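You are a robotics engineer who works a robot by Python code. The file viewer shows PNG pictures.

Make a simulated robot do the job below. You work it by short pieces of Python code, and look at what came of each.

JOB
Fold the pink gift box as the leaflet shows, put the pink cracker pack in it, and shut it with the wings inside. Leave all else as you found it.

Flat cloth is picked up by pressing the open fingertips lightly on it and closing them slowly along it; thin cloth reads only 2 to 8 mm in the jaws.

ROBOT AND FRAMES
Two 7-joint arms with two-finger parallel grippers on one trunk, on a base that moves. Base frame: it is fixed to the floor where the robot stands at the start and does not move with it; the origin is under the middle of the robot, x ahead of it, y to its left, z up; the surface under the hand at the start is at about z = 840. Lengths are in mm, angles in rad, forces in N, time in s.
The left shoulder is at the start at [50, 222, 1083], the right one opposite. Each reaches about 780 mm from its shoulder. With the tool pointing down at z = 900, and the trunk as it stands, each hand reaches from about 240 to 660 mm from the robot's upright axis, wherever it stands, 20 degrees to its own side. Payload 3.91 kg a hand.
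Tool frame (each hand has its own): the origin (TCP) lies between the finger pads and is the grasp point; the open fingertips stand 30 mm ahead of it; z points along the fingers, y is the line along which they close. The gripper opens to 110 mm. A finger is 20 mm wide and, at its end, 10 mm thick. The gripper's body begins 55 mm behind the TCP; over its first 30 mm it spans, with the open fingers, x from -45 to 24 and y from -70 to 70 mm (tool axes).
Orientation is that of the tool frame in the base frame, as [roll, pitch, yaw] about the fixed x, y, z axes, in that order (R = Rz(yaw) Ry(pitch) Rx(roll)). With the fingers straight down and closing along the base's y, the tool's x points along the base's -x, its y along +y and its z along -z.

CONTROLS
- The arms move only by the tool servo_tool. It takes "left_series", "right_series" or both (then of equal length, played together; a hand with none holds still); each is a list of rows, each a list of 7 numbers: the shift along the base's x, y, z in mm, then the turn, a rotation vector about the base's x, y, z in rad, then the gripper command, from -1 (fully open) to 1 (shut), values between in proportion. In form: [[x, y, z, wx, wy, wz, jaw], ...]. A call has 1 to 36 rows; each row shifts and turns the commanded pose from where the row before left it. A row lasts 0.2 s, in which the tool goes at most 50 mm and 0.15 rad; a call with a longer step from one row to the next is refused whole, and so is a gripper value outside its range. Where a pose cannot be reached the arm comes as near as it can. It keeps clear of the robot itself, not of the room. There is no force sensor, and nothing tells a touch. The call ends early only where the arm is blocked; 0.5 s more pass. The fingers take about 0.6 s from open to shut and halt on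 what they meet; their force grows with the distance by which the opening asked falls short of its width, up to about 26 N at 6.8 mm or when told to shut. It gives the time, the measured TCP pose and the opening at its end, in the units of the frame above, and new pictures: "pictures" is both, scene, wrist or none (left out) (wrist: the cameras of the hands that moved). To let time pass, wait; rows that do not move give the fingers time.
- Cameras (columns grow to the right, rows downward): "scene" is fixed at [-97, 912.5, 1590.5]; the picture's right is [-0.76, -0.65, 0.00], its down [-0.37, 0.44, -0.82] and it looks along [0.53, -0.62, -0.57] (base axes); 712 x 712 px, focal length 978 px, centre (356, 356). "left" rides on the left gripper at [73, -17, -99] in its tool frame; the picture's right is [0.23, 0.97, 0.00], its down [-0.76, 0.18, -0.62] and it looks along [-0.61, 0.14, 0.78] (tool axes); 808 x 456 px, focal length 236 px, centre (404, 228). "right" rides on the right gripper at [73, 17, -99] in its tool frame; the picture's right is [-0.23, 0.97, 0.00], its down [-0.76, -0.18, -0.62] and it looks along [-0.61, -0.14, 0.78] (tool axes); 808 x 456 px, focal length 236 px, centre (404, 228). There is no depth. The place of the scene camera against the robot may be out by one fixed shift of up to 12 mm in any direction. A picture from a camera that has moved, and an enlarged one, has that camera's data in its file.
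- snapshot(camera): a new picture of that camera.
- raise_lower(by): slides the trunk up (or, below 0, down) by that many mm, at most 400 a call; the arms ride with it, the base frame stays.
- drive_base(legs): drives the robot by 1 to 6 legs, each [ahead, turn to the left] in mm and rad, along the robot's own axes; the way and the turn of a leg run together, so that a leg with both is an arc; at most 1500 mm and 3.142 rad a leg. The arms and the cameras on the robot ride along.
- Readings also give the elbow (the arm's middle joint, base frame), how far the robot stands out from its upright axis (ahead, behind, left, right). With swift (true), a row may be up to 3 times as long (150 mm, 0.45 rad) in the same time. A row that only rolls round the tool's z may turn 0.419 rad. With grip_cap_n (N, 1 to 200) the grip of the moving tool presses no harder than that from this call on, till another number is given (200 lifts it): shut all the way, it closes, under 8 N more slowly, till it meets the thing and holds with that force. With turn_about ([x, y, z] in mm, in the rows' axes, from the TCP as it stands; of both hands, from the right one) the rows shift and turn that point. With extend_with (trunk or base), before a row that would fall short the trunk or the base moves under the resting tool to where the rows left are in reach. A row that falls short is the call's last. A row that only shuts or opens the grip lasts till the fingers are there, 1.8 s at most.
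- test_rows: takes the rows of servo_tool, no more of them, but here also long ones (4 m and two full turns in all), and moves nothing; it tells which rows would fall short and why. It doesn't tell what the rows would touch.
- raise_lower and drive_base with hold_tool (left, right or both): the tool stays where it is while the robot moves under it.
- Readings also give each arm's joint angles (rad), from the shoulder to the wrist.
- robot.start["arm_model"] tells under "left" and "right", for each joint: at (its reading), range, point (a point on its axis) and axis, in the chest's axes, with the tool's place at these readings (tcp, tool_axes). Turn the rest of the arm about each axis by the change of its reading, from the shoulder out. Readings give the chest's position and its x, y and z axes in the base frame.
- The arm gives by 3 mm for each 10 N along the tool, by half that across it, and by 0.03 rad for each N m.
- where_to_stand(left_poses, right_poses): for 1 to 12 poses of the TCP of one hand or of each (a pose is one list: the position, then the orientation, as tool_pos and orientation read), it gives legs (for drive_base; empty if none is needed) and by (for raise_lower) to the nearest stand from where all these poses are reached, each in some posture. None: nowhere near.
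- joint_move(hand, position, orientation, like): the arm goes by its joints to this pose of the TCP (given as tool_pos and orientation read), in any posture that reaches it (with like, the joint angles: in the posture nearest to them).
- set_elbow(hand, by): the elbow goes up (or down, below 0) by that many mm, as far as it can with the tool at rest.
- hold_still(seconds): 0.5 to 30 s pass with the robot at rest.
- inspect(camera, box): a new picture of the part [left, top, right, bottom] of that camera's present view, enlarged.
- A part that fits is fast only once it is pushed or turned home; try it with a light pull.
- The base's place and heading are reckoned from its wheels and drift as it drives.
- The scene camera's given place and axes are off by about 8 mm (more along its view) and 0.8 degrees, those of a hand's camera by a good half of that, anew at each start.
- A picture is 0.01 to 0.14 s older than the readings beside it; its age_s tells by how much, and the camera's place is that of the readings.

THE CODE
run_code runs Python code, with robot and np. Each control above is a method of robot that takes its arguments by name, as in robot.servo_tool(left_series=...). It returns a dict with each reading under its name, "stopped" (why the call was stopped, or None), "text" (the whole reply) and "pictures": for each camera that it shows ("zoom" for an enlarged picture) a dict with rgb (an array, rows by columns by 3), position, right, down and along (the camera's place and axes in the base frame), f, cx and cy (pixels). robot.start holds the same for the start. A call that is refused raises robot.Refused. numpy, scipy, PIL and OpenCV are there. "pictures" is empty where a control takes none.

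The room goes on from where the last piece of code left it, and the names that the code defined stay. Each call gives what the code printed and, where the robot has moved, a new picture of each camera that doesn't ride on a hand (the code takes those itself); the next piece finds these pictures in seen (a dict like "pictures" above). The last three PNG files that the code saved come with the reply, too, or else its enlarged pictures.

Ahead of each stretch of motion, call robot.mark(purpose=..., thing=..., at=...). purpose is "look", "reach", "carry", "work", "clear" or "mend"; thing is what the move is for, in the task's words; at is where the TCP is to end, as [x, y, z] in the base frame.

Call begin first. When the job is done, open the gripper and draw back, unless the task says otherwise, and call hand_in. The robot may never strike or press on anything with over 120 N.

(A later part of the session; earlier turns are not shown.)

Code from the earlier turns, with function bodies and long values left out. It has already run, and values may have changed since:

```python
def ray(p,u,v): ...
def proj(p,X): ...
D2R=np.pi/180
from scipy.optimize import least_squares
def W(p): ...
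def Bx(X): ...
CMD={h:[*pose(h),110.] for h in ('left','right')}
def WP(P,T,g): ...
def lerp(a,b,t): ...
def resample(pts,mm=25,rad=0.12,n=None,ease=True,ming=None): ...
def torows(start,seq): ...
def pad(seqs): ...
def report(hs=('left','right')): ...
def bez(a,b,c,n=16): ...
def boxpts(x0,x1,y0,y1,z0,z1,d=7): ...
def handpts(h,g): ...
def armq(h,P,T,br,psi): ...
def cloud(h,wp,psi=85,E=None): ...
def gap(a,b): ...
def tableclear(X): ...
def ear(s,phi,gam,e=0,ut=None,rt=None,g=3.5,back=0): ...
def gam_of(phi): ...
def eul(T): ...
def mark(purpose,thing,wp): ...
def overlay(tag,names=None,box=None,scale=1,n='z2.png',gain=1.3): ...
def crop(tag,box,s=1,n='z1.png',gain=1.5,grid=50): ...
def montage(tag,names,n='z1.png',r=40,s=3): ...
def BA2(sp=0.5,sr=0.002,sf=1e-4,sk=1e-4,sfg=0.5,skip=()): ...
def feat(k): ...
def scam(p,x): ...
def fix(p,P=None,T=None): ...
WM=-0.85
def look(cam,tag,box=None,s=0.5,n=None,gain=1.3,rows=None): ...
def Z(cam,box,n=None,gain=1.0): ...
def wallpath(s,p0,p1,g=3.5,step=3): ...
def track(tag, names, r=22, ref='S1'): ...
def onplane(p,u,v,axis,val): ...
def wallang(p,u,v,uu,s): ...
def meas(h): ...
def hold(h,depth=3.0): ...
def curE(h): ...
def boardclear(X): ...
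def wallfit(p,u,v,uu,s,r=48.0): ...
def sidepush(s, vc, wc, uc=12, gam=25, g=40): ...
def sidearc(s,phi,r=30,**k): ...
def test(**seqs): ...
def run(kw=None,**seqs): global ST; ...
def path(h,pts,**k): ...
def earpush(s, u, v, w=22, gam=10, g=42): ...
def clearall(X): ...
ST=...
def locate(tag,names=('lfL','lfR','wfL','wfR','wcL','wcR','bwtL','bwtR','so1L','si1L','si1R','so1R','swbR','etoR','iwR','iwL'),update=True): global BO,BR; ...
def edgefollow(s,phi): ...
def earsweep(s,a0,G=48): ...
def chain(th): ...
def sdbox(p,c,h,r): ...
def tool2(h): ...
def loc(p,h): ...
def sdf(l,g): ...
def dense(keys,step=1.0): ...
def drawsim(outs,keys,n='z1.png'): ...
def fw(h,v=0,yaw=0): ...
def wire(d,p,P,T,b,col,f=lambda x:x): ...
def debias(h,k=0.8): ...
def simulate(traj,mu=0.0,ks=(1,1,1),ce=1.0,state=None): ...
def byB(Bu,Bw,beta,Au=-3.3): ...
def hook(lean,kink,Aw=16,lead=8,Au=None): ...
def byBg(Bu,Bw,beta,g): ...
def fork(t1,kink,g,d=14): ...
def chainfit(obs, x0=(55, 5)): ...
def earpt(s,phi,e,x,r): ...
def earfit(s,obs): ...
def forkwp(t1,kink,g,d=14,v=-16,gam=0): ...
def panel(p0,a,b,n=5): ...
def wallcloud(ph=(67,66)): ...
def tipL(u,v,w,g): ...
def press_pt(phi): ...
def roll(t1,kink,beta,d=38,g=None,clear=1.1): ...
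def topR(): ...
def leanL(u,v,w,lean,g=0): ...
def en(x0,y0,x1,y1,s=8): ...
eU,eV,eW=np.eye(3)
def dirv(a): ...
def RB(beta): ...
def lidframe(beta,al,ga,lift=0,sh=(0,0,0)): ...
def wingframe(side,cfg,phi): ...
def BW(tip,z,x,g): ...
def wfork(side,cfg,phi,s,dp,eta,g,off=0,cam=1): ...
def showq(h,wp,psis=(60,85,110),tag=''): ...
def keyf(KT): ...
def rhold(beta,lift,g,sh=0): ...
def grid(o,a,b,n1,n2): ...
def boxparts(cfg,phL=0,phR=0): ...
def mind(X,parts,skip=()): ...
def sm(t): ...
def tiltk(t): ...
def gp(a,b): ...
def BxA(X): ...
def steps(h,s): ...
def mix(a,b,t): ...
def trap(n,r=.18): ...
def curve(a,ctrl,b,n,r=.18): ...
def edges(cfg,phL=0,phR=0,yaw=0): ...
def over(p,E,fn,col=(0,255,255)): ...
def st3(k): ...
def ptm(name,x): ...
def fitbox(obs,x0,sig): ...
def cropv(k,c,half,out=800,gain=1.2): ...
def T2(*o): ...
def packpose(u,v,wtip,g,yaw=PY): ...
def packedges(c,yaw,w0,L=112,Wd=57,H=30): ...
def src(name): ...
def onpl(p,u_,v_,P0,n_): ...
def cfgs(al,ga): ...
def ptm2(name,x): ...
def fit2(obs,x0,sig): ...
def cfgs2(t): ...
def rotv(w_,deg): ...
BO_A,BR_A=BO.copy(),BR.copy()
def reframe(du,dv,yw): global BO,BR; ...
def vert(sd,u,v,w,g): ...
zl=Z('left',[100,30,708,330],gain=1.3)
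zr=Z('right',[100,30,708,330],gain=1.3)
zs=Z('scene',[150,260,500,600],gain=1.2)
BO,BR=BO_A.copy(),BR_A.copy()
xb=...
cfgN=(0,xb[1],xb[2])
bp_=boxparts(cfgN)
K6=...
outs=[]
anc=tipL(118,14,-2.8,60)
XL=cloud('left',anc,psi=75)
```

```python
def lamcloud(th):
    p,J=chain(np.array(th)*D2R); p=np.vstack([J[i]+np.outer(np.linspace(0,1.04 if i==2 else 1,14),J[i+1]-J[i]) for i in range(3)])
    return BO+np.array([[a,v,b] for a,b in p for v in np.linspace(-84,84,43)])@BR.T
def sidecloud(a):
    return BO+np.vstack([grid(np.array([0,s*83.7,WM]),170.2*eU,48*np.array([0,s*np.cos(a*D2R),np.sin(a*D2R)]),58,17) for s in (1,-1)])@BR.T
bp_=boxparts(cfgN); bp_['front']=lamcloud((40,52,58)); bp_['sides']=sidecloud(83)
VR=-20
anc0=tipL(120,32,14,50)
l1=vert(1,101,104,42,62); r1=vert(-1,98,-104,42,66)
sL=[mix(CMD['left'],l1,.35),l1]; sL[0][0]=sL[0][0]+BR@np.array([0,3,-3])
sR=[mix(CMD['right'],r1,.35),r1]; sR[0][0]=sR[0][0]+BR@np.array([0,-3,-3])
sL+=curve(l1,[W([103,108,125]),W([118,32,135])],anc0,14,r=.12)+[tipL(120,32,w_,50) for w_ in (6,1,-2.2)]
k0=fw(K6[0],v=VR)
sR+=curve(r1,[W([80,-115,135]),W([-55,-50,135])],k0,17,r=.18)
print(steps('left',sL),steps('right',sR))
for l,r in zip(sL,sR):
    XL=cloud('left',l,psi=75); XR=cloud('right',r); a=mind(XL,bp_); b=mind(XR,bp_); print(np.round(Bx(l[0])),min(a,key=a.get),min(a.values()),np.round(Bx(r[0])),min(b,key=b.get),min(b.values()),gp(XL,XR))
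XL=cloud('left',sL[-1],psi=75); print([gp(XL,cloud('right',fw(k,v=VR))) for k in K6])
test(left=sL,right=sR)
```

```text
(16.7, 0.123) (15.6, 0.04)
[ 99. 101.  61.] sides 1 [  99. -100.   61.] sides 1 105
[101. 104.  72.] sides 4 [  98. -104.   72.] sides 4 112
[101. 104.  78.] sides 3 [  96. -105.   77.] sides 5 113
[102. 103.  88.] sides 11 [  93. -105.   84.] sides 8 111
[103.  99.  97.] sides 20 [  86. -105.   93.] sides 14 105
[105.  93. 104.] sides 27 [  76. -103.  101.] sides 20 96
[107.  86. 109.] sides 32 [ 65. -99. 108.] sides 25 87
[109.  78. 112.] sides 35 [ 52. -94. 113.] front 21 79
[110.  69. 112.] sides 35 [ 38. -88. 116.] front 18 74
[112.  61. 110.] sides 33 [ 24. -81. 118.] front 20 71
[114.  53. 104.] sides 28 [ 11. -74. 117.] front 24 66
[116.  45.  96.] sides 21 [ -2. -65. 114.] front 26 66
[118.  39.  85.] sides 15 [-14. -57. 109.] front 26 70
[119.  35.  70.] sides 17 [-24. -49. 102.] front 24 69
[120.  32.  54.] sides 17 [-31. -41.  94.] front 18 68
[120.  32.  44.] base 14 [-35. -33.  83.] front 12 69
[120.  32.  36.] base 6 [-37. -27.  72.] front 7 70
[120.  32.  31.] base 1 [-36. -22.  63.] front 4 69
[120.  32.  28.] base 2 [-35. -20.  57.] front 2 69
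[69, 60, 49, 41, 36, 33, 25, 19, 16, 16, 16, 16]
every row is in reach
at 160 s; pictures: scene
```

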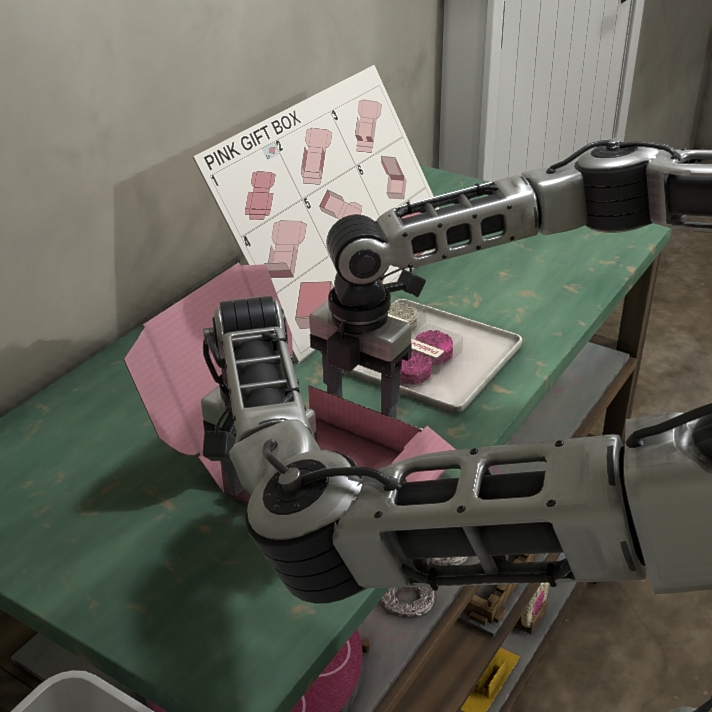

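```python
l1=vert(1,101,107,46,62); r1=vert(-1,98,-106,44,66)
sL=[vert(1,100,101,33,66),l1]; sR=[vert(-1,100,-101,33,66),r1]
sL+=curve(l1,[W([103,110,125]),W([118,32,135])],anc0,14,r=.12)+[tipL(120,32,w_,50) for w_ in (6,1,-2.2)]
K6[0]=(-44,14.5,56,76); K6[1]=(-35.5,20.4,56,68)
k0=fw(K6[0],v=VR)
sR+=curve(r1,[W([80,-115,135]),W([-60,-50,135])],k0,17,r=.18)
print([min(mind(cloud('right',r),bp_).values()) for r in sR],[min(mind(cloud('left',l),bp_,skip=('base',)).values()) for l in sL],steps('left',sL),steps('right',sR))
mark('mend','front wall of the pink gift box',k0)
run(left=sL,right=sR)
zl=Z('left',[150,30,700,330],gain=1.3); zr=Z('right',[200,0,604,330],gain=1.3)
```

```text
[2, 7, 7, 10, 16, 21, 26, 20, 18, 21, 25, 28, 28, 25, 20, 13, 10, 12, 12] [2, 7, 7, 14, 22, 29, 34, 36, 36, 33, 28, 21, 15, 17, 17, 16, 15, 15, 15] (16.7, 0.123) (15.7, 0.04)
['t: 164.0'] stopped: None chest [-41.9, 211.1, 1209.3] [0.995, 0.0998, 0.0003]
left tcp [118.7  32.4  29.9] tip [118.5  32.5  -0.1] err [-1.3  0.4  2.1] [0.001 0.004 0.004] open 50.3 q [ 1.23  0.12 -1.42  0.82  1.25 -1.42 -2.4 ]
right tcp [-28.  -18.3  60.7] tip [-11.2 -18.3  35.9] err [1.3 1.7 0.1] [-0.002 -0.003 -0.001] open 75.8 q [ 1.31  0.22 -1.83  1.88  0.63 -1.47  0.23]
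at 164 s; pictures: scene, v_left.png, v_right.png
```

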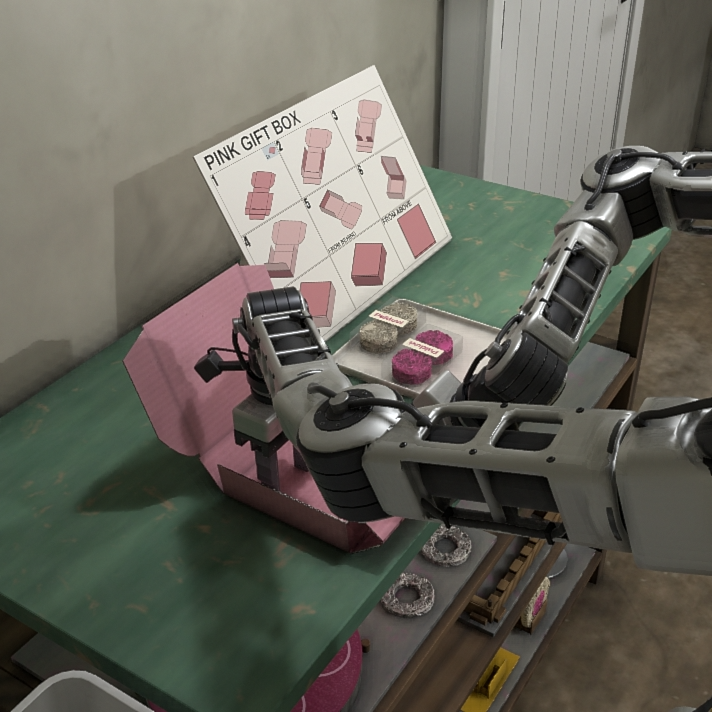

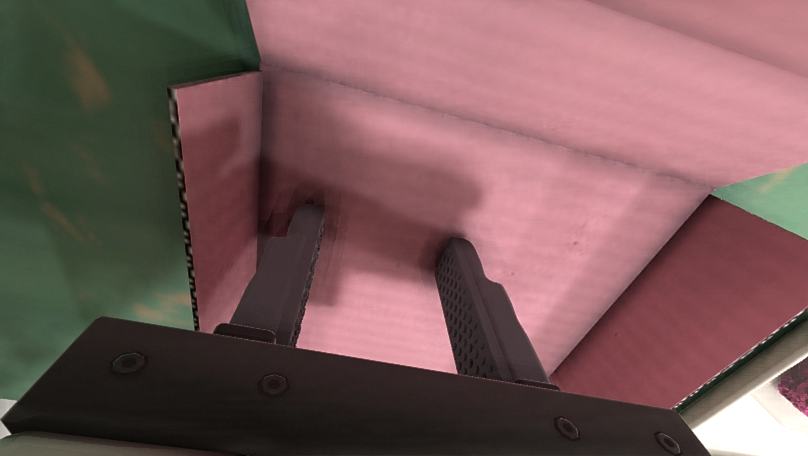

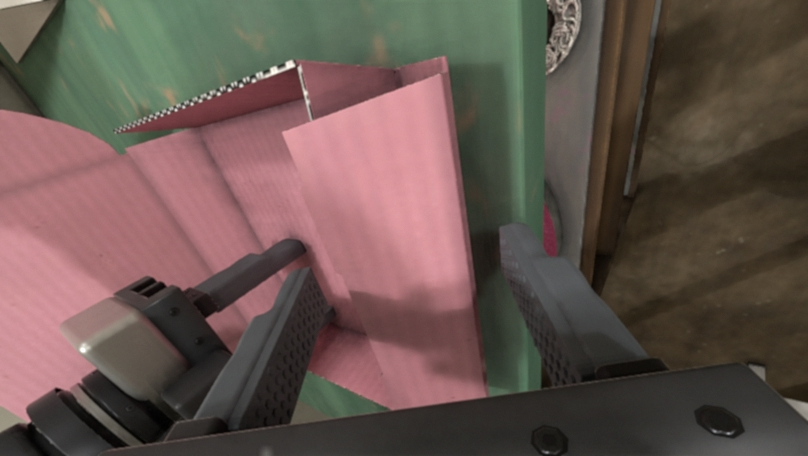

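```python
print(onplane(zl,261,69,2,0),onplane(zl,712,191,2,0))
xb=fit2([(zl,'swtL',172,90),(zr,'sftR',297,63),(zr,'sfbR',399,68),(zr,'swtR',115,132),(zr,'h2R',126,149),(zl,'sbbL',260,69),(zl,'sbbR',711,193)],[0,49,20,0,0,0,0,0,85,85,0],[.3,10,10,10,10,5,2,8,10,10,.3])
x=chainfit([(zr,445,57,1,-84.2),(zr,444,74,2,-78.4),(zr,283,132,3,-78.4)],(40,110))
```

```text
[168.4  85.    0. ] [169.7 -82.4   0. ]
{'be': 0.1, 'al': 48.6, 'ga': 20.0, 'du': -1.5, 'dv': 1.4, 'yw': 0.3, 'phL': 0.0, 'phR': -0.0, 'sL': 84.0, 'sR': 79.8, 'dw': 0.1} res [ 0.1 -0.3  0.4 -0.2  0.2 -0.5 -0.2  0.3 -0.2 -0.6 -0.6 -0.2 -0.7 -0.5]
front, kink [ 39.6 106. ] res mm [ 1.3 -2.  -0.5  2.6 -1.1 -1.4] edge [-0.9 60.8]
at 164 s; pictures: none, as the robot has not moved
```

```python
reframe(-1.2,1.2,0.3)
debias('right')
def keypath(keys,ns,v=VR):
    out=[]
    for a,b,n in zip(keys[:-1],keys[1:],ns):
        for t in np.arange(1,n+1)/n: out.append(fw(tuple(np.array(a,float)*(1-t)+np.array(b,float)*t),v=v))
    return out
sR=keypath(K6[:6],(2,2,2,2,2))
print(steps('right',sR))
run(right=sR)
zr=Z('right',[200,0,604,330],gain=1.3); zs=Z('scene',[310,480,410,580],gain=1.4)
```

```text
(5.8, 0.035)
['t: 166.4'] stopped: None chest [-42.0, 211.0, 1209.3] [0.995, 0.0998, 0.0004]
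left tcp [120.1  30.9  29.9] tip [120.   30.9  -0.1] err [-1.3  0.2  2.1] [0.001 0.002 0.006] open 50.3 q [ 1.23  0.12 -1.42  0.82  1.25 -1.42 -2.4 ]
right tcp [  8.  -20.6  70. ] tip [ 19.4 -20.6  42.3] err [ 0.5 -0.6  1.2] [-0.    -0.007 -0.   ] open 48.2 q [ 1.35  0.22 -1.73  1.69  0.94 -1.36 -0.03]
at 166 s; pictures: scene, v_right.png, v_scene.png
```

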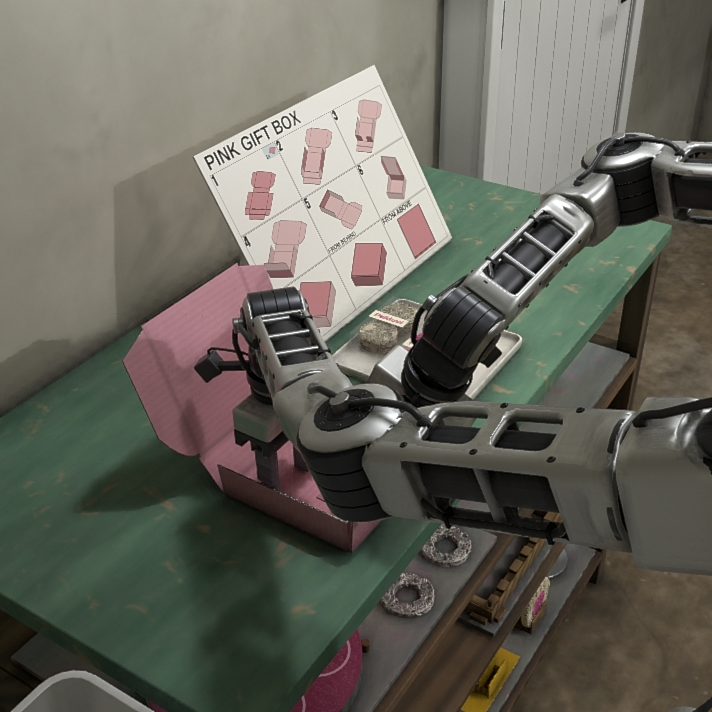

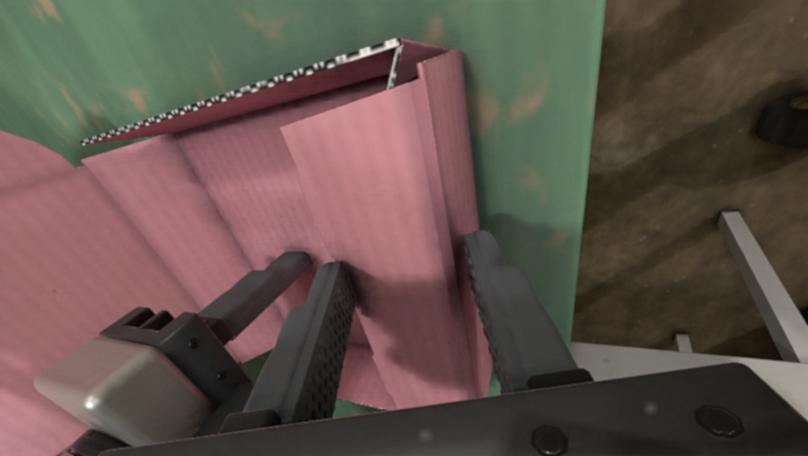

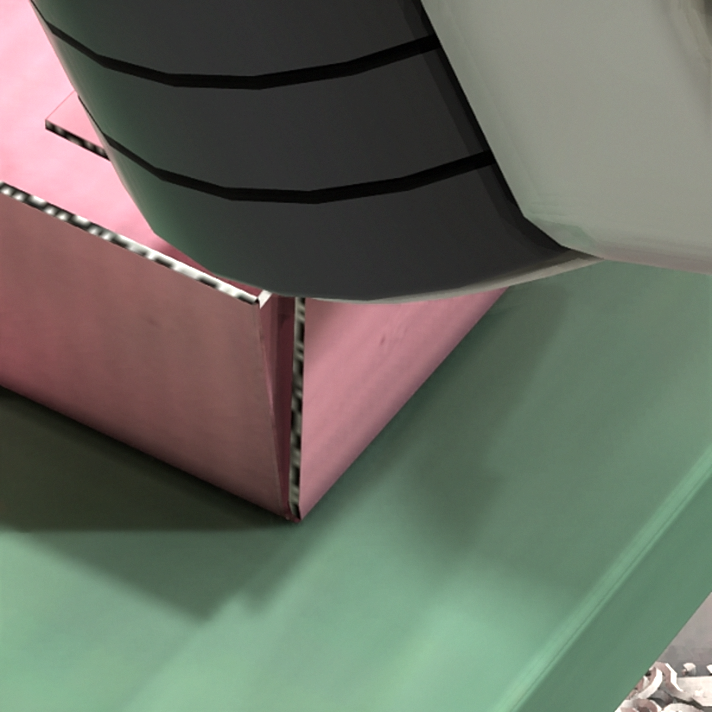

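```python
z6=Z('right',[330,20,450,110],gain=1.4)
print(wallfit(zr,400,42,0,-1),wallfit(zs,260,300,0,1))
x=chainfit([(zr,418,64,1,-84.2),(zr,412,82,2,-78.4),(zr,281,128,3,-78.4),(zs,47,125,3,78.4)],(88,100))
print('A R',onplane(zr,418,64,1,-84.2),'bottom R',onplane(zr,461,50,2,-1),'edge R',onplane(zr,281,128,1,-78.4),'edge L',onplane(zs,47,125,1,78.4),'bottom L',onplane(zs,297,518,2,-1.5))
print('ear R',onplane(zr,389,90,2,48.5))
```

```text
(81.4, 6.1) (85.0, 7.2)
front, kink [87.7 91.1] res mm [ 2.   1.9  0.3  6.2  0.7  1.4 -0.7 -0.1] edge [45.5 51.9]
A R [ 23.  -84.2 -18.8] bottom R [ -0.9 -85.2  -1. ] edge R [ 56.3 -78.4  40.3] edge L [44.7 78.4 52.3] bottom L [-0.2 81.6 -1.5]
ear R [  6.7 -82.   48.5]
at 166 s; pictures: v_right.png
```

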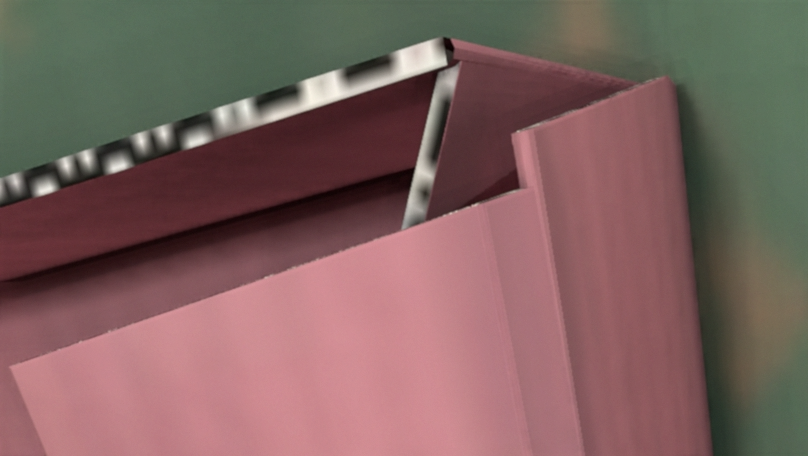

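```python
reframe(1.3,0,0); debias('right')
sR=keypath([(-3.5,32,68,48),K6[6]],(4,))
run(right=sR)
z6=Z('right',[300,20,470,150],gain=1.4); zs=Z('scene',[310,480,410,580],gain=1.4)
```

```text
['t: 167.5'] stopped: None chest [-42.3, 211.0, 1209.4] [0.995, 0.0998, 0.0007]
left tcp [118.6  31.   29.9] tip [118.6  30.9  -0.1] err [-1.5  0.4  2.1] [-0.002  0.002  0.006] open 50.4 q [ 1.23  0.12 -1.42  0.82  1.25 -1.42 -2.4 ]
right tcp [  8.5 -20.8  65.8] tip [ 17.1 -20.7  37.1] err [ 0.  -0.8  2.8] [ 0.002 -0.012 -0.002] open 42.1 q [ 1.34  0.22 -1.7   1.61  1.04 -1.36 -0.12]
at 168 s; pictures: scene, v_right.png, v_scene.png
```

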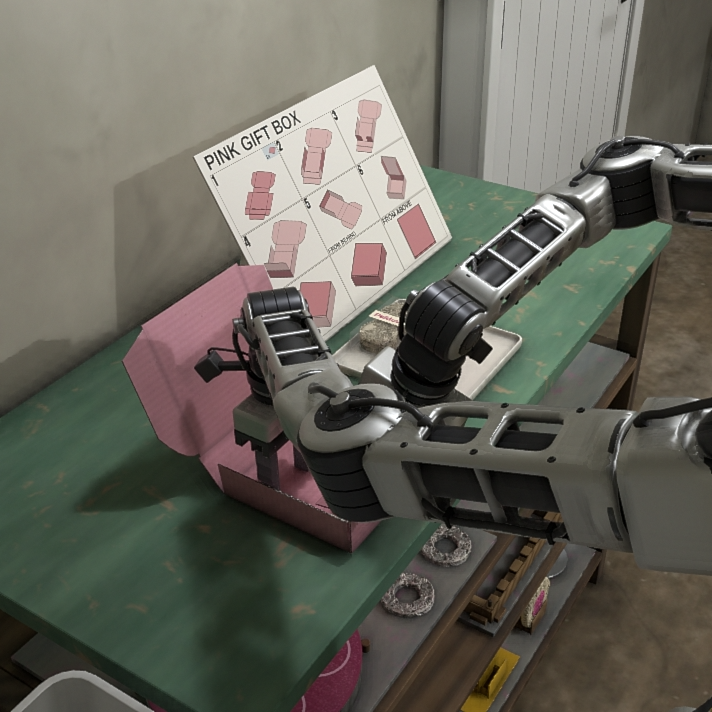

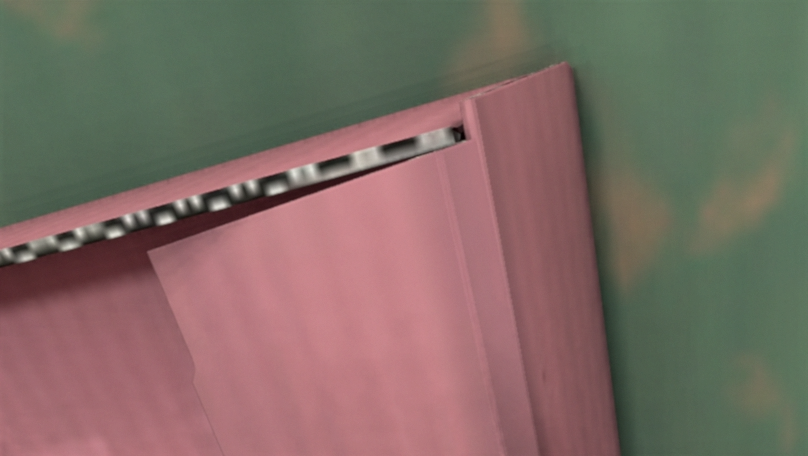

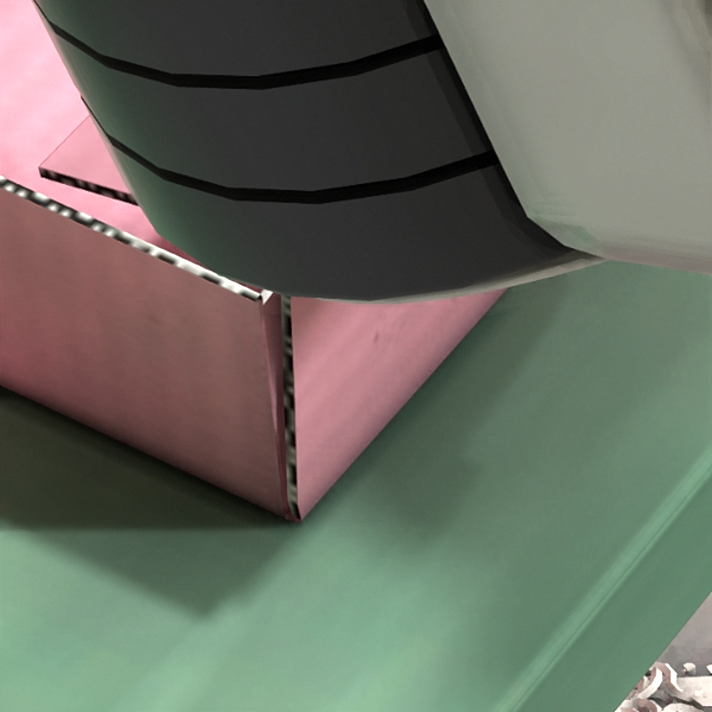

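```python
print('edge L',onplane(zs,40,172,1,78.4),'left wall',wallfit(zs,262,297,0,1),'right wall',wallfit(z6,460,133,0,-1))
print(T2((zs,40,167),(zs,40,167)) if 0 else '')
def ch3(obs,x0):
    def f(x):
        p,J=chain(x[:3]*D2R); r=[]
        for pc,u_,v_,j,lv in obs:
            a=np.cumsum(x[:3]*D2R)[min(j,2) if j<3 else 2]; X=W([J[j][0]+x[3],lv+x[4],J[j][1]])
            r+=list((proj(pc,X)-[u_,v_])*np.linalg.norm(X-pc['position'])/pc['f'])
        return np.r_[r,(x-x0)/np.array([10,20,20,2,1])]
    s=least_squares(f,np.array(x0,float)); print(s.x.round(1),'res',s.fun[:-5].round(1),'J',chain(s.x[:3]*D2R)[1].round(1).tolist()); return s.x
x=ch3([(z6,562,65,0,-84.2),(z6,471,99,1,-84.2),(z6,440,151,2,-78.4),(z6,148,250,3,-78.4),(zs,40,172,3,78.4)],[90,45,55,0,0])
zr=Z('right',[200,0,604,330],gain=1.3)
```

```text
edge L [45.2 78.4 42.1] left wall (86.2, 0.4) right wall (90.2, 3.2)

[88.9 51.6 52.1  0.5 -2. ] res [-0.1 -0.7  0.1 -0.3  0.4  3.4  0.2 -0.7  0.2 -0.5] J [[-2.0, -0.8], [-2.9, 47.6], [0.7, 50.6], [45.8, 40.6]]
at 168 s; pictures: v_right.png
```

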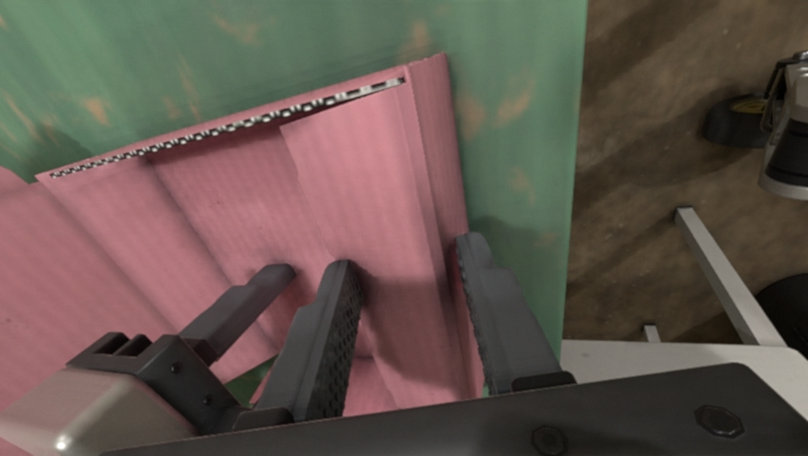

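```python
KB=[K6[6],(-3.4,30,70,52),(-8,32.5,66,64),(-14.8,31.7,62,72),(-19.5,29.4,60,74)]
sR=keypath(KB,(3,2,2,2))
run(right=sR)
zr=Z('right',[250,0,550,230],gain=1.3); zs=Z('scene',[310,480,410,580],gain=1.4)
```

```text
['t: 169.9'] stopped: None chest [-42.0, 211.0, 1209.1] [0.995, 0.0998, 0.0003]
left tcp [118.4  30.9  29.9] tip [118.3  30.9  -0.1] err [-1.7  0.3  2.1] [0.001 0.004 0.006] open 50.0 q [ 1.23  0.12 -1.42  0.82  1.25 -1.42 -2.4 ]
right tcp [ -3.8 -21.9  73.4] tip [ 11.3 -22.   47.5] err [-1.3 -1.9 -0.5] [-0.003 -0.005 -0.001] open 73.9 q [ 1.36  0.23 -1.79  1.8   0.77 -1.4   0.11]
at 170 s; pictures: scene, v_right.png, v_scene.png
```

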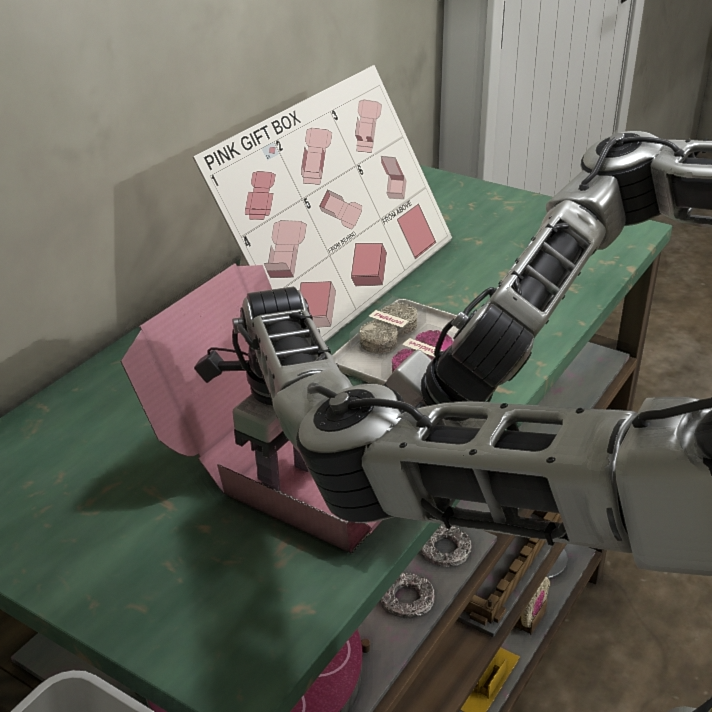

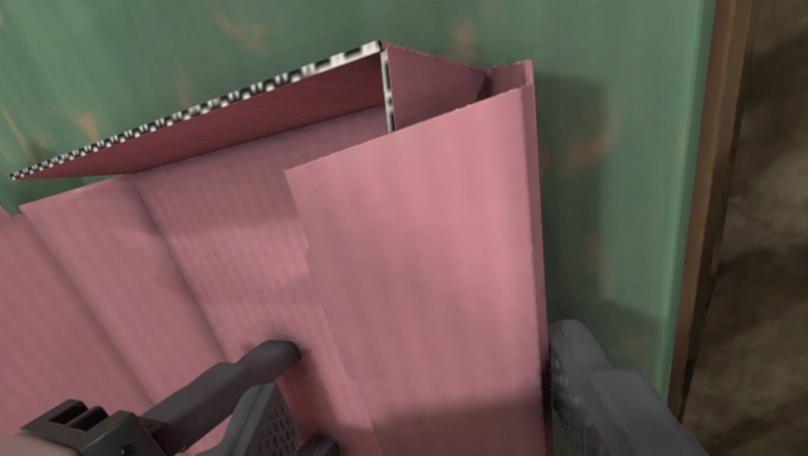

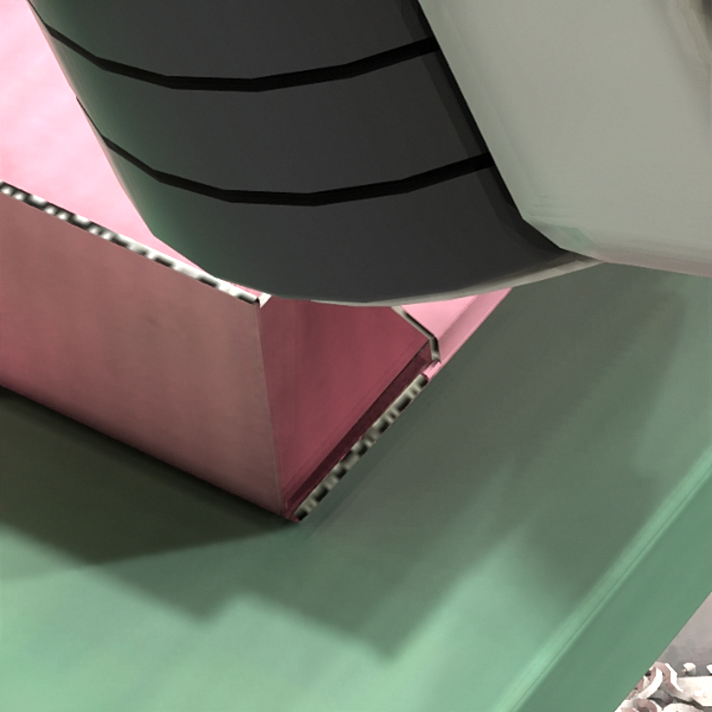

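```python
x=ch3([(zr,530,62,1,-84.2),(zr,521,87,2,-78.4),(zr,285,170,3,-78.4),(zs,428,375,1,84.2),(zs,432,340,2,78.4),(zs,297,518,0,84.2)],[58,45,50,0,0])
print('walls',wallfit(zr,381,44,0,-1),wallfit(zr,10,177,170.2,-1),wallfit(zs,260,300,0,1))
z6=Z('right',[370,10,470,80],gain=1.4)
a_=81*D2R
for q_ in ((384,54),(392,130)):
    o,d=ray(zr,*q_); n_=np.array([0,-np.cos(a_),np.sin(a_)]); print(np.round(onpl(zr,*q_,np.array([0,-83.7,WM])+46.3*n_,n_),1))
print([np.round(proj(zs,W([59.4*np.sin(d_*D2R),83.7-59.4*np.cos(d_*D2R),7]))) for d_ in (-5,0,10)])
```

```text
[57.5 50.5 50.2  1.4 -3. ] res [ 0.1 -0.1 -1.   4.7 -0.1 -0.1  1.8  0.6  3.1 -1.7 -0.6 -1.1] J [[-2.0, -0.8], [-28.1, 40.1], [-26.6, 44.5], [16.3, 61.7]]
walls (75.3, 3.3) (75.0, 2.6) (85.4, 0.8)
[ -0.1 -94.4  44.3]
[  0.5 -82.6  46.2]
[array([521., 256.]), array([493., 243.]), array([433., 221.])]
at 170 s; pictures: v_right.png
```

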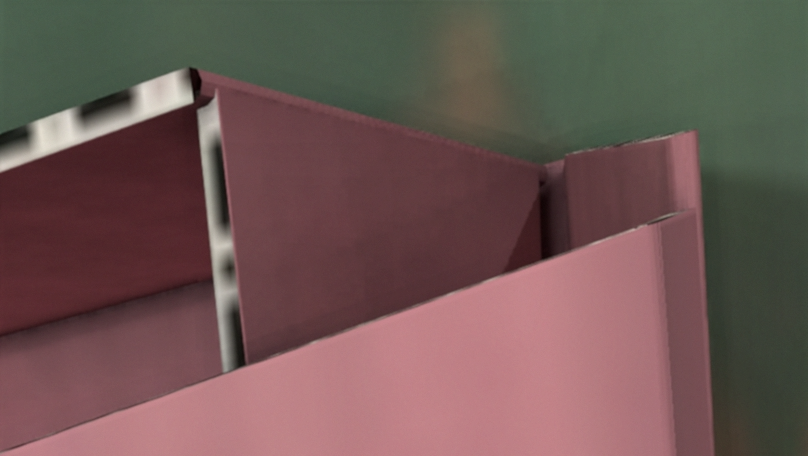

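```python
debias('right')
KC_=[(-20.5,29,60,74),(-24.3,22.3,75,67),(-29.3,17,90,56),(-29.3,17,90,49),(-28.5,19.5,90,46.8),(-21,28.5,90,44),(-11.3,37,90,42)]
sR=keypath(KC_,(3,3,1,1,3,3))
XL=cloud('left',meas('left'),E=curE('left')); print([gp(XL,cloud('right',w_)) for w_ in sR],steps('right',sR))
run(right=sR)
zr=Z('right',[220,0,580,290],gain=1.3); zs=Z('scene',[310,470,420,580],gain=1.4)
```

```text
[32, 33, 31, 25, 20, 16, 20, 20, 18, 16, 14, 11, 8, 5] (4.9, 0.087)
['t: 173.1'] stopped: None chest [-42.3, 211.0, 1209.2] [0.995, 0.0998, 0.0006]
left tcp [120.   30.7  32.4] tip [119.8  30.6   2.4] err [-0.1  0.1  4.6] [-0.003  0.006  0.008] open 50.0 q [ 1.23  0.11 -1.42  0.81  1.25 -1.42 -2.4 ]
right tcp [ 10.8 -19.9  65.9] tip [ 10.8 -19.8  35.9] err [ 1.1  0.1 -1.1] [0.001 0.001 0.003] open 44.6 q [ 1.33  0.15 -1.61  1.36  1.35 -1.45 -0.38]
at 173 s; pictures: scene, v_right.png, v_scene.png
```

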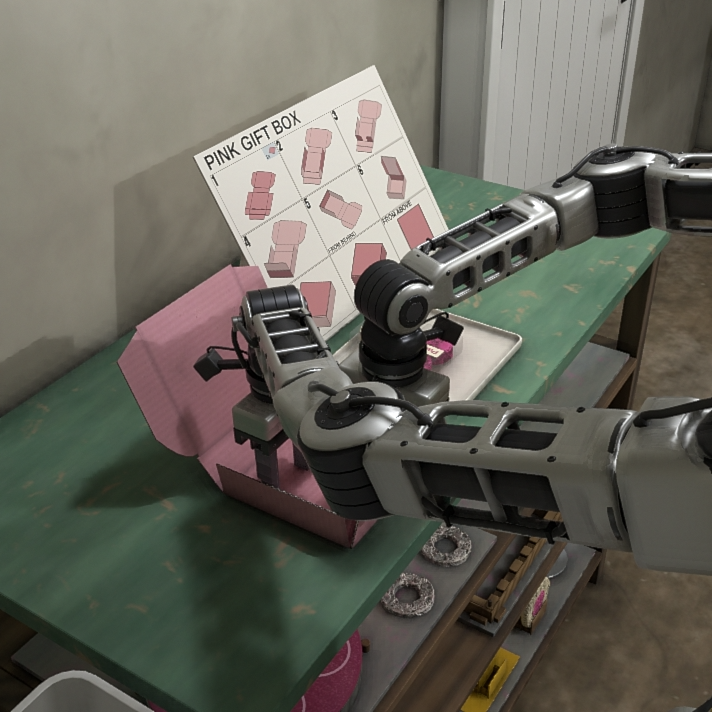

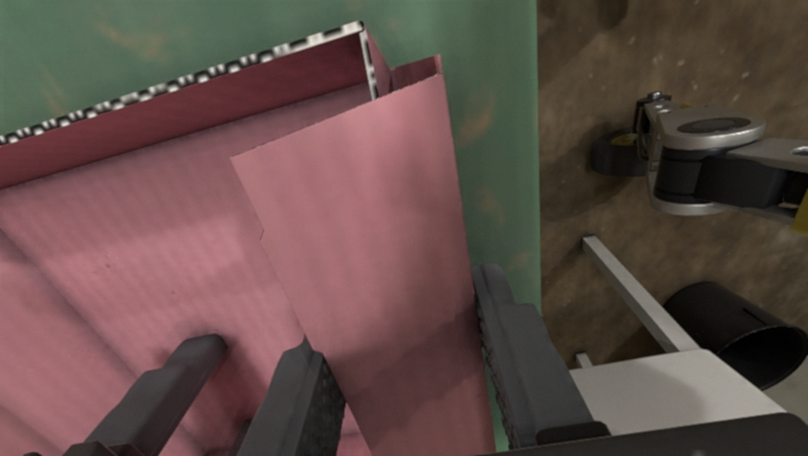

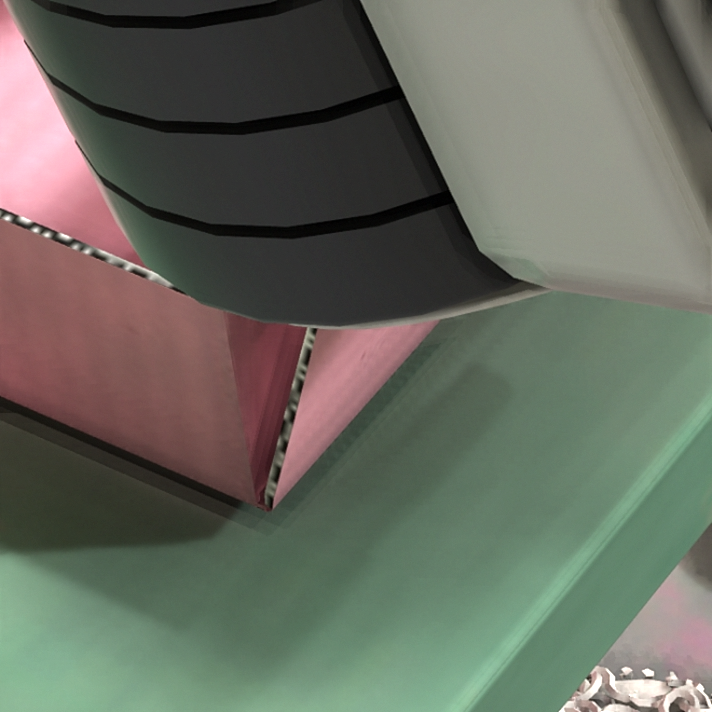

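```python
debias('right',0)
KD=[(-11.3,37,90,42),(-12.3,30.5,90,44),(-12.3,30,90,50),(-11.6,31,84,62),(-9.6,33.5,70,70),(-9.2,34.4,44,70)]
sR=keypath(KD,(2,1,1,2,4)); print(steps('right',sR))
run(right=sR)
zr=Z('right',[220,0,580,290],gain=1.3); zs=Z('scene',[310,470,420,580],gain=1.4)
```

```text
(5.3, 0.122)
['t: 175.5'] stopped: None chest [-42.1, 211.0, 1209.7] [0.995, 0.0998, 0.0004]
left tcp [121.   28.8  29.8] tip [121.   28.8  -0.2] err [ 1.  -1.8  2. ] [0.001 0.003 0.008] open 50.0 q [ 1.23  0.11 -1.42  0.81  1.25 -1.42 -2.4 ]
right tcp [ -5.1 -19.6  80.8] tip [ 16.5 -19.6  60. ] err [1.4 0.4 0.4] [-0.001 -0.003 -0.   ] open 70.0 q [ 1.36  0.2  -1.91  1.9   0.45 -1.5   0.32]
at 175 s; pictures: scene, v_right.png, v_scene.png
```

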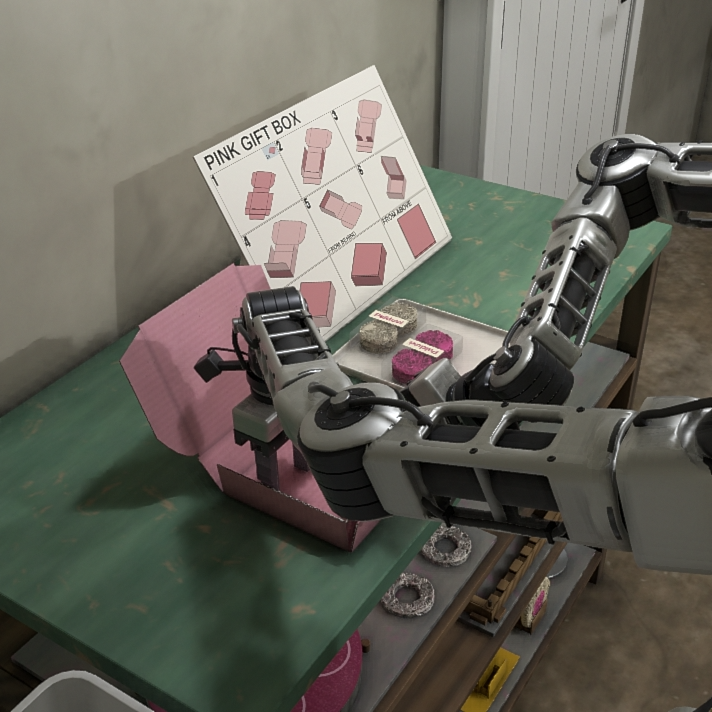

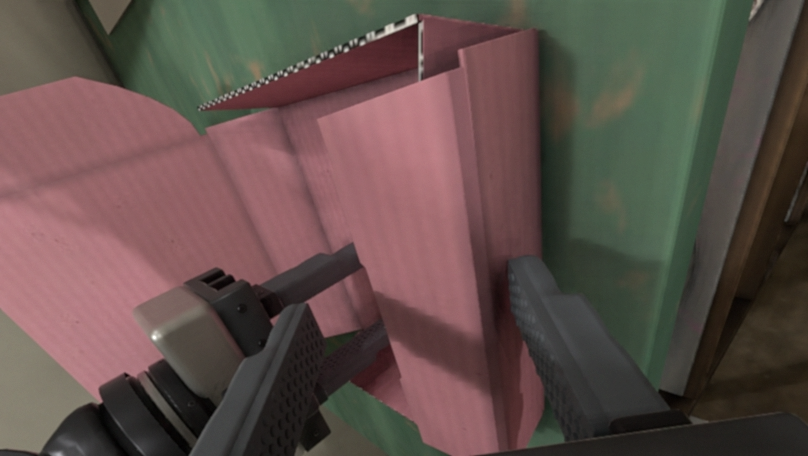

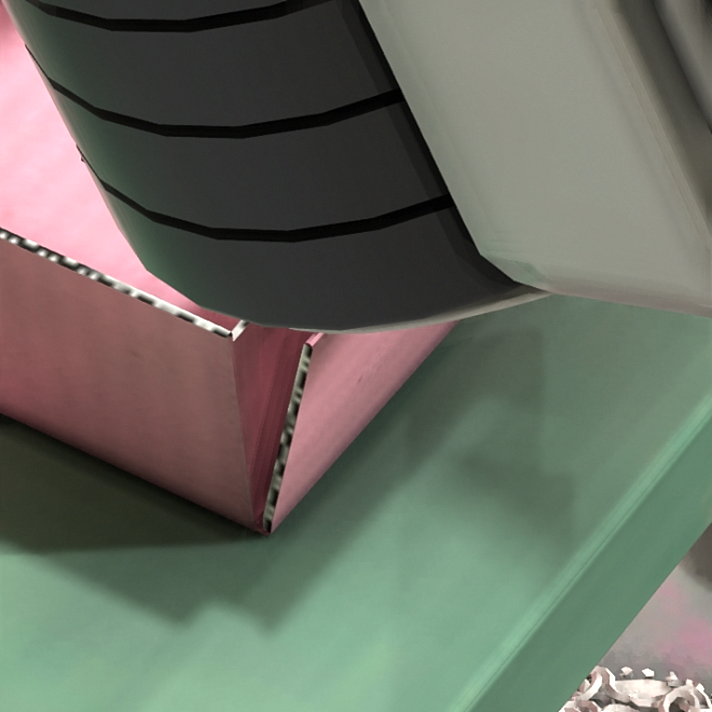

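```python
zl=Z('left',[150,30,700,330],gain=1.3)
xb=fit2([(zr,'sftR',418,18),(zr,'swtR',198,109),(zr,'h2R',207,128),(zs,'sftL',233,335),(zs,'fbL',269,533),(zr,'fbR',534,29)],[0,49,20,0,0,0,0,0,85,76,0],[.2,10,10,10,10,5,2,8,10,10,.3])
```

```text
{'be': 0.2, 'al': 50.3, 'ga': 20.0, 'du': 2.9, 'dv': -2.1, 'yw': 0.4, 'phL': -0.0, 'phR': -0.0, 'sL': 82.9, 'sR': 79.4, 'dw': 0.1} res [-0.7 -0.4  1.3  0.   0.2  0.4 -1.  -0.8 -0.4 -0.1  1.4 -0.7]
at 175 s; pictures: v_left.png
```

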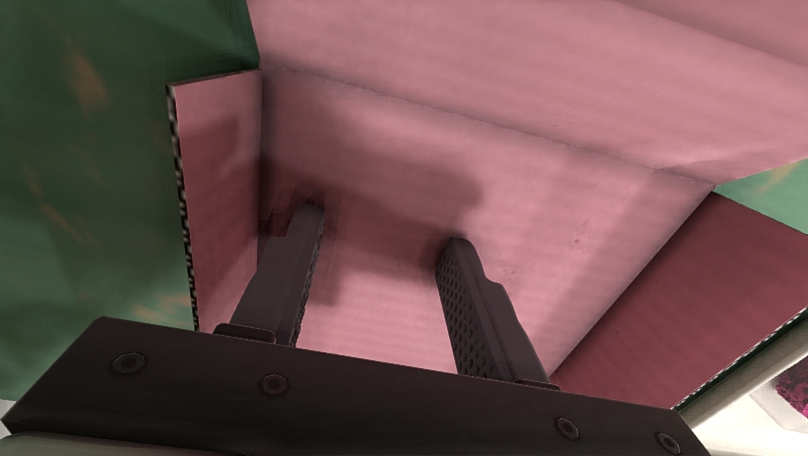

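```python
reframe(2.6,-2,0.3); debias('right')
KE=[(-10.4,34.8,44,70),roll(80,82,46,36.5),roll(80,98,57,36.5),roll(80,113,67,36.5),roll(82,125,75,36.5),roll(86,136,80,36.5)]
print(KE)
sR=keypath(KE,(3,2,2,2,2),v=-17.6); print(steps('right',sR))
XL=cloud('left',meas('left'),E=curE('left')); print([gp(XL,cloud('right',w_)) for w_ in sR])
run(right=sR)
zr=Z('right',[250,0,550,230],gain=1.3); zs=Z('scene',[310,470,420,580],gain=1.4)
```

```text
[(-10.4, 34.8, 44, 70), (-8.4, 29.3, 46, 48.6), (-8.3, 28.4, 57, 44.5), (-8.0, 27.1, 67, 40.0), (-6.7, 24.7, 75, 36.0), (-4.6, 20.2, 80, 31.6)]
(4.6, 0.096)
[36, 43, 51, 51, 49, 49, 42, 35, 28, 24, 20]
['t: 178.0'] stopped: None chest [-42.0, 210.9, 1209.5] [0.995, 0.0998, 0.0004]
left tcp [118.5  30.7  29.8] tip [118.4  30.7  -0.2] err [ 0.9 -1.8  2. ] [0.001 0.003 0.006] open 50.0 q [ 1.23  0.11 -1.42  0.81  1.25 -1.42 -2.4 ]
right tcp [  4.2 -16.6  53.3] tip [  9.4 -16.6  23.7] err [-1.5  1.   0.8] [ 0.002  0.002 -0.   ] open 31.4 q [ 1.34  0.19 -1.71  1.51  1.18 -1.34 -0.22]
at 178 s; pictures: scene, v_right.png, v_scene.png
```

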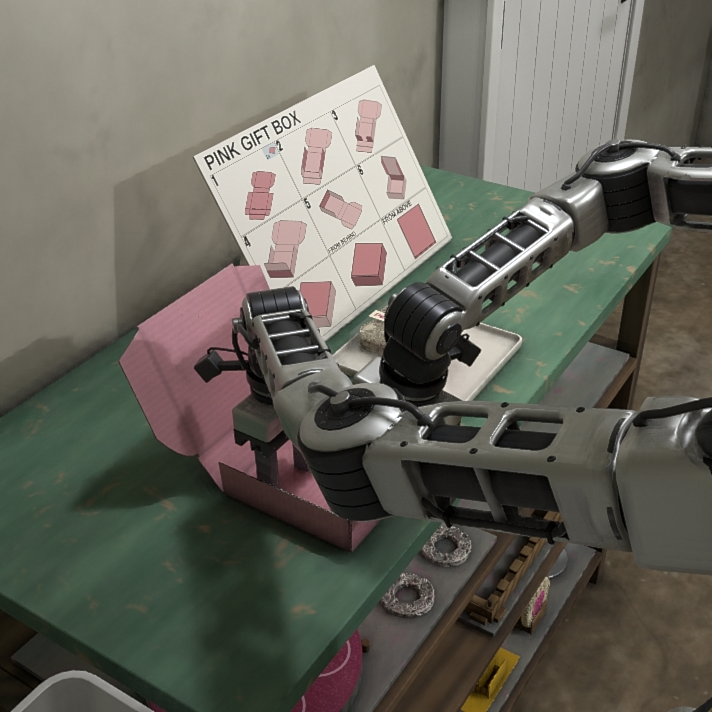

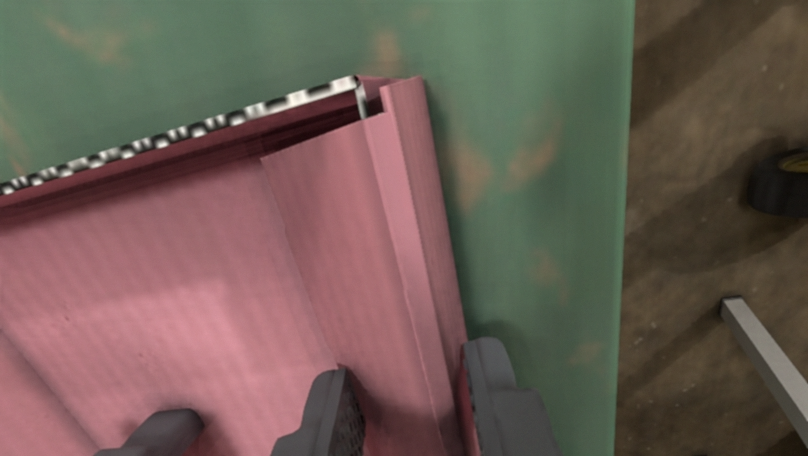

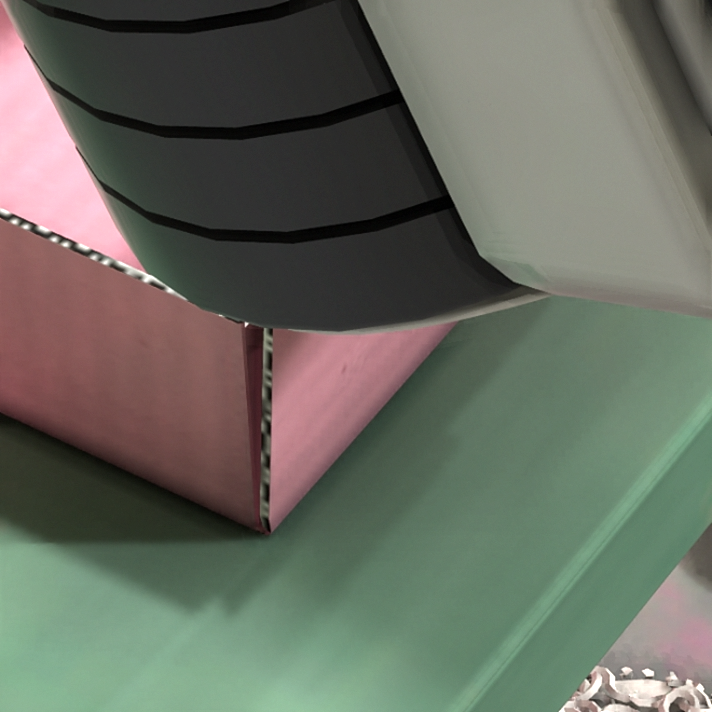

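```python
debias('right')
KF=[(-5.6,20.8,80,31.6),(-4.0,17,83.5,25),(-3.4,14,86,18),(-3.4,12,88,12),(-3.1,10,90,7.5),(-2.5,8,90,5.8)]
sR=keypath(KF,(2,2,2,2,2),v=-17.6); sR+=[sR[-1]]
run(right=sR); print(ST['text'][:120])
zr=Z('right',[300,10,470,240],gain=1.3); zs=Z('scene',[330,500,390,560],gain=1.4)
```

```text
['t: 180.9'] stopped: None chest [-42.0, 211.0, 1209.5] [0.995, 0.0997, 0.0003]
left tcp [118.6  31.   29.8] tip [118.6  31.1  -0.2] err [ 1.  -1.4  2. ] [0.003 0.003 0.008] open 50.0 q [ 1.23  0.11 -1.42  0.81  1.25 -1.42 -2.4 ]
right tcp [  1.3 -17.8  36.6] tip [  1.3 -18.    6.6] err [ 0.9 -0.2 -1.4] [-0.006 -0.001  0.003] open 6.4 q [ 1.3   0.15 -1.67  1.35  1.33 -1.38 -0.37]
t: 180.9
left_tool_pos: [508.3, 334.5, 871.9]
left_orientation: [-3.139, 0.003, 0.139]
left_opening: 50.0
left_joint ang
at 181 s; pictures: scene, v_right.png, v_scene.png
```

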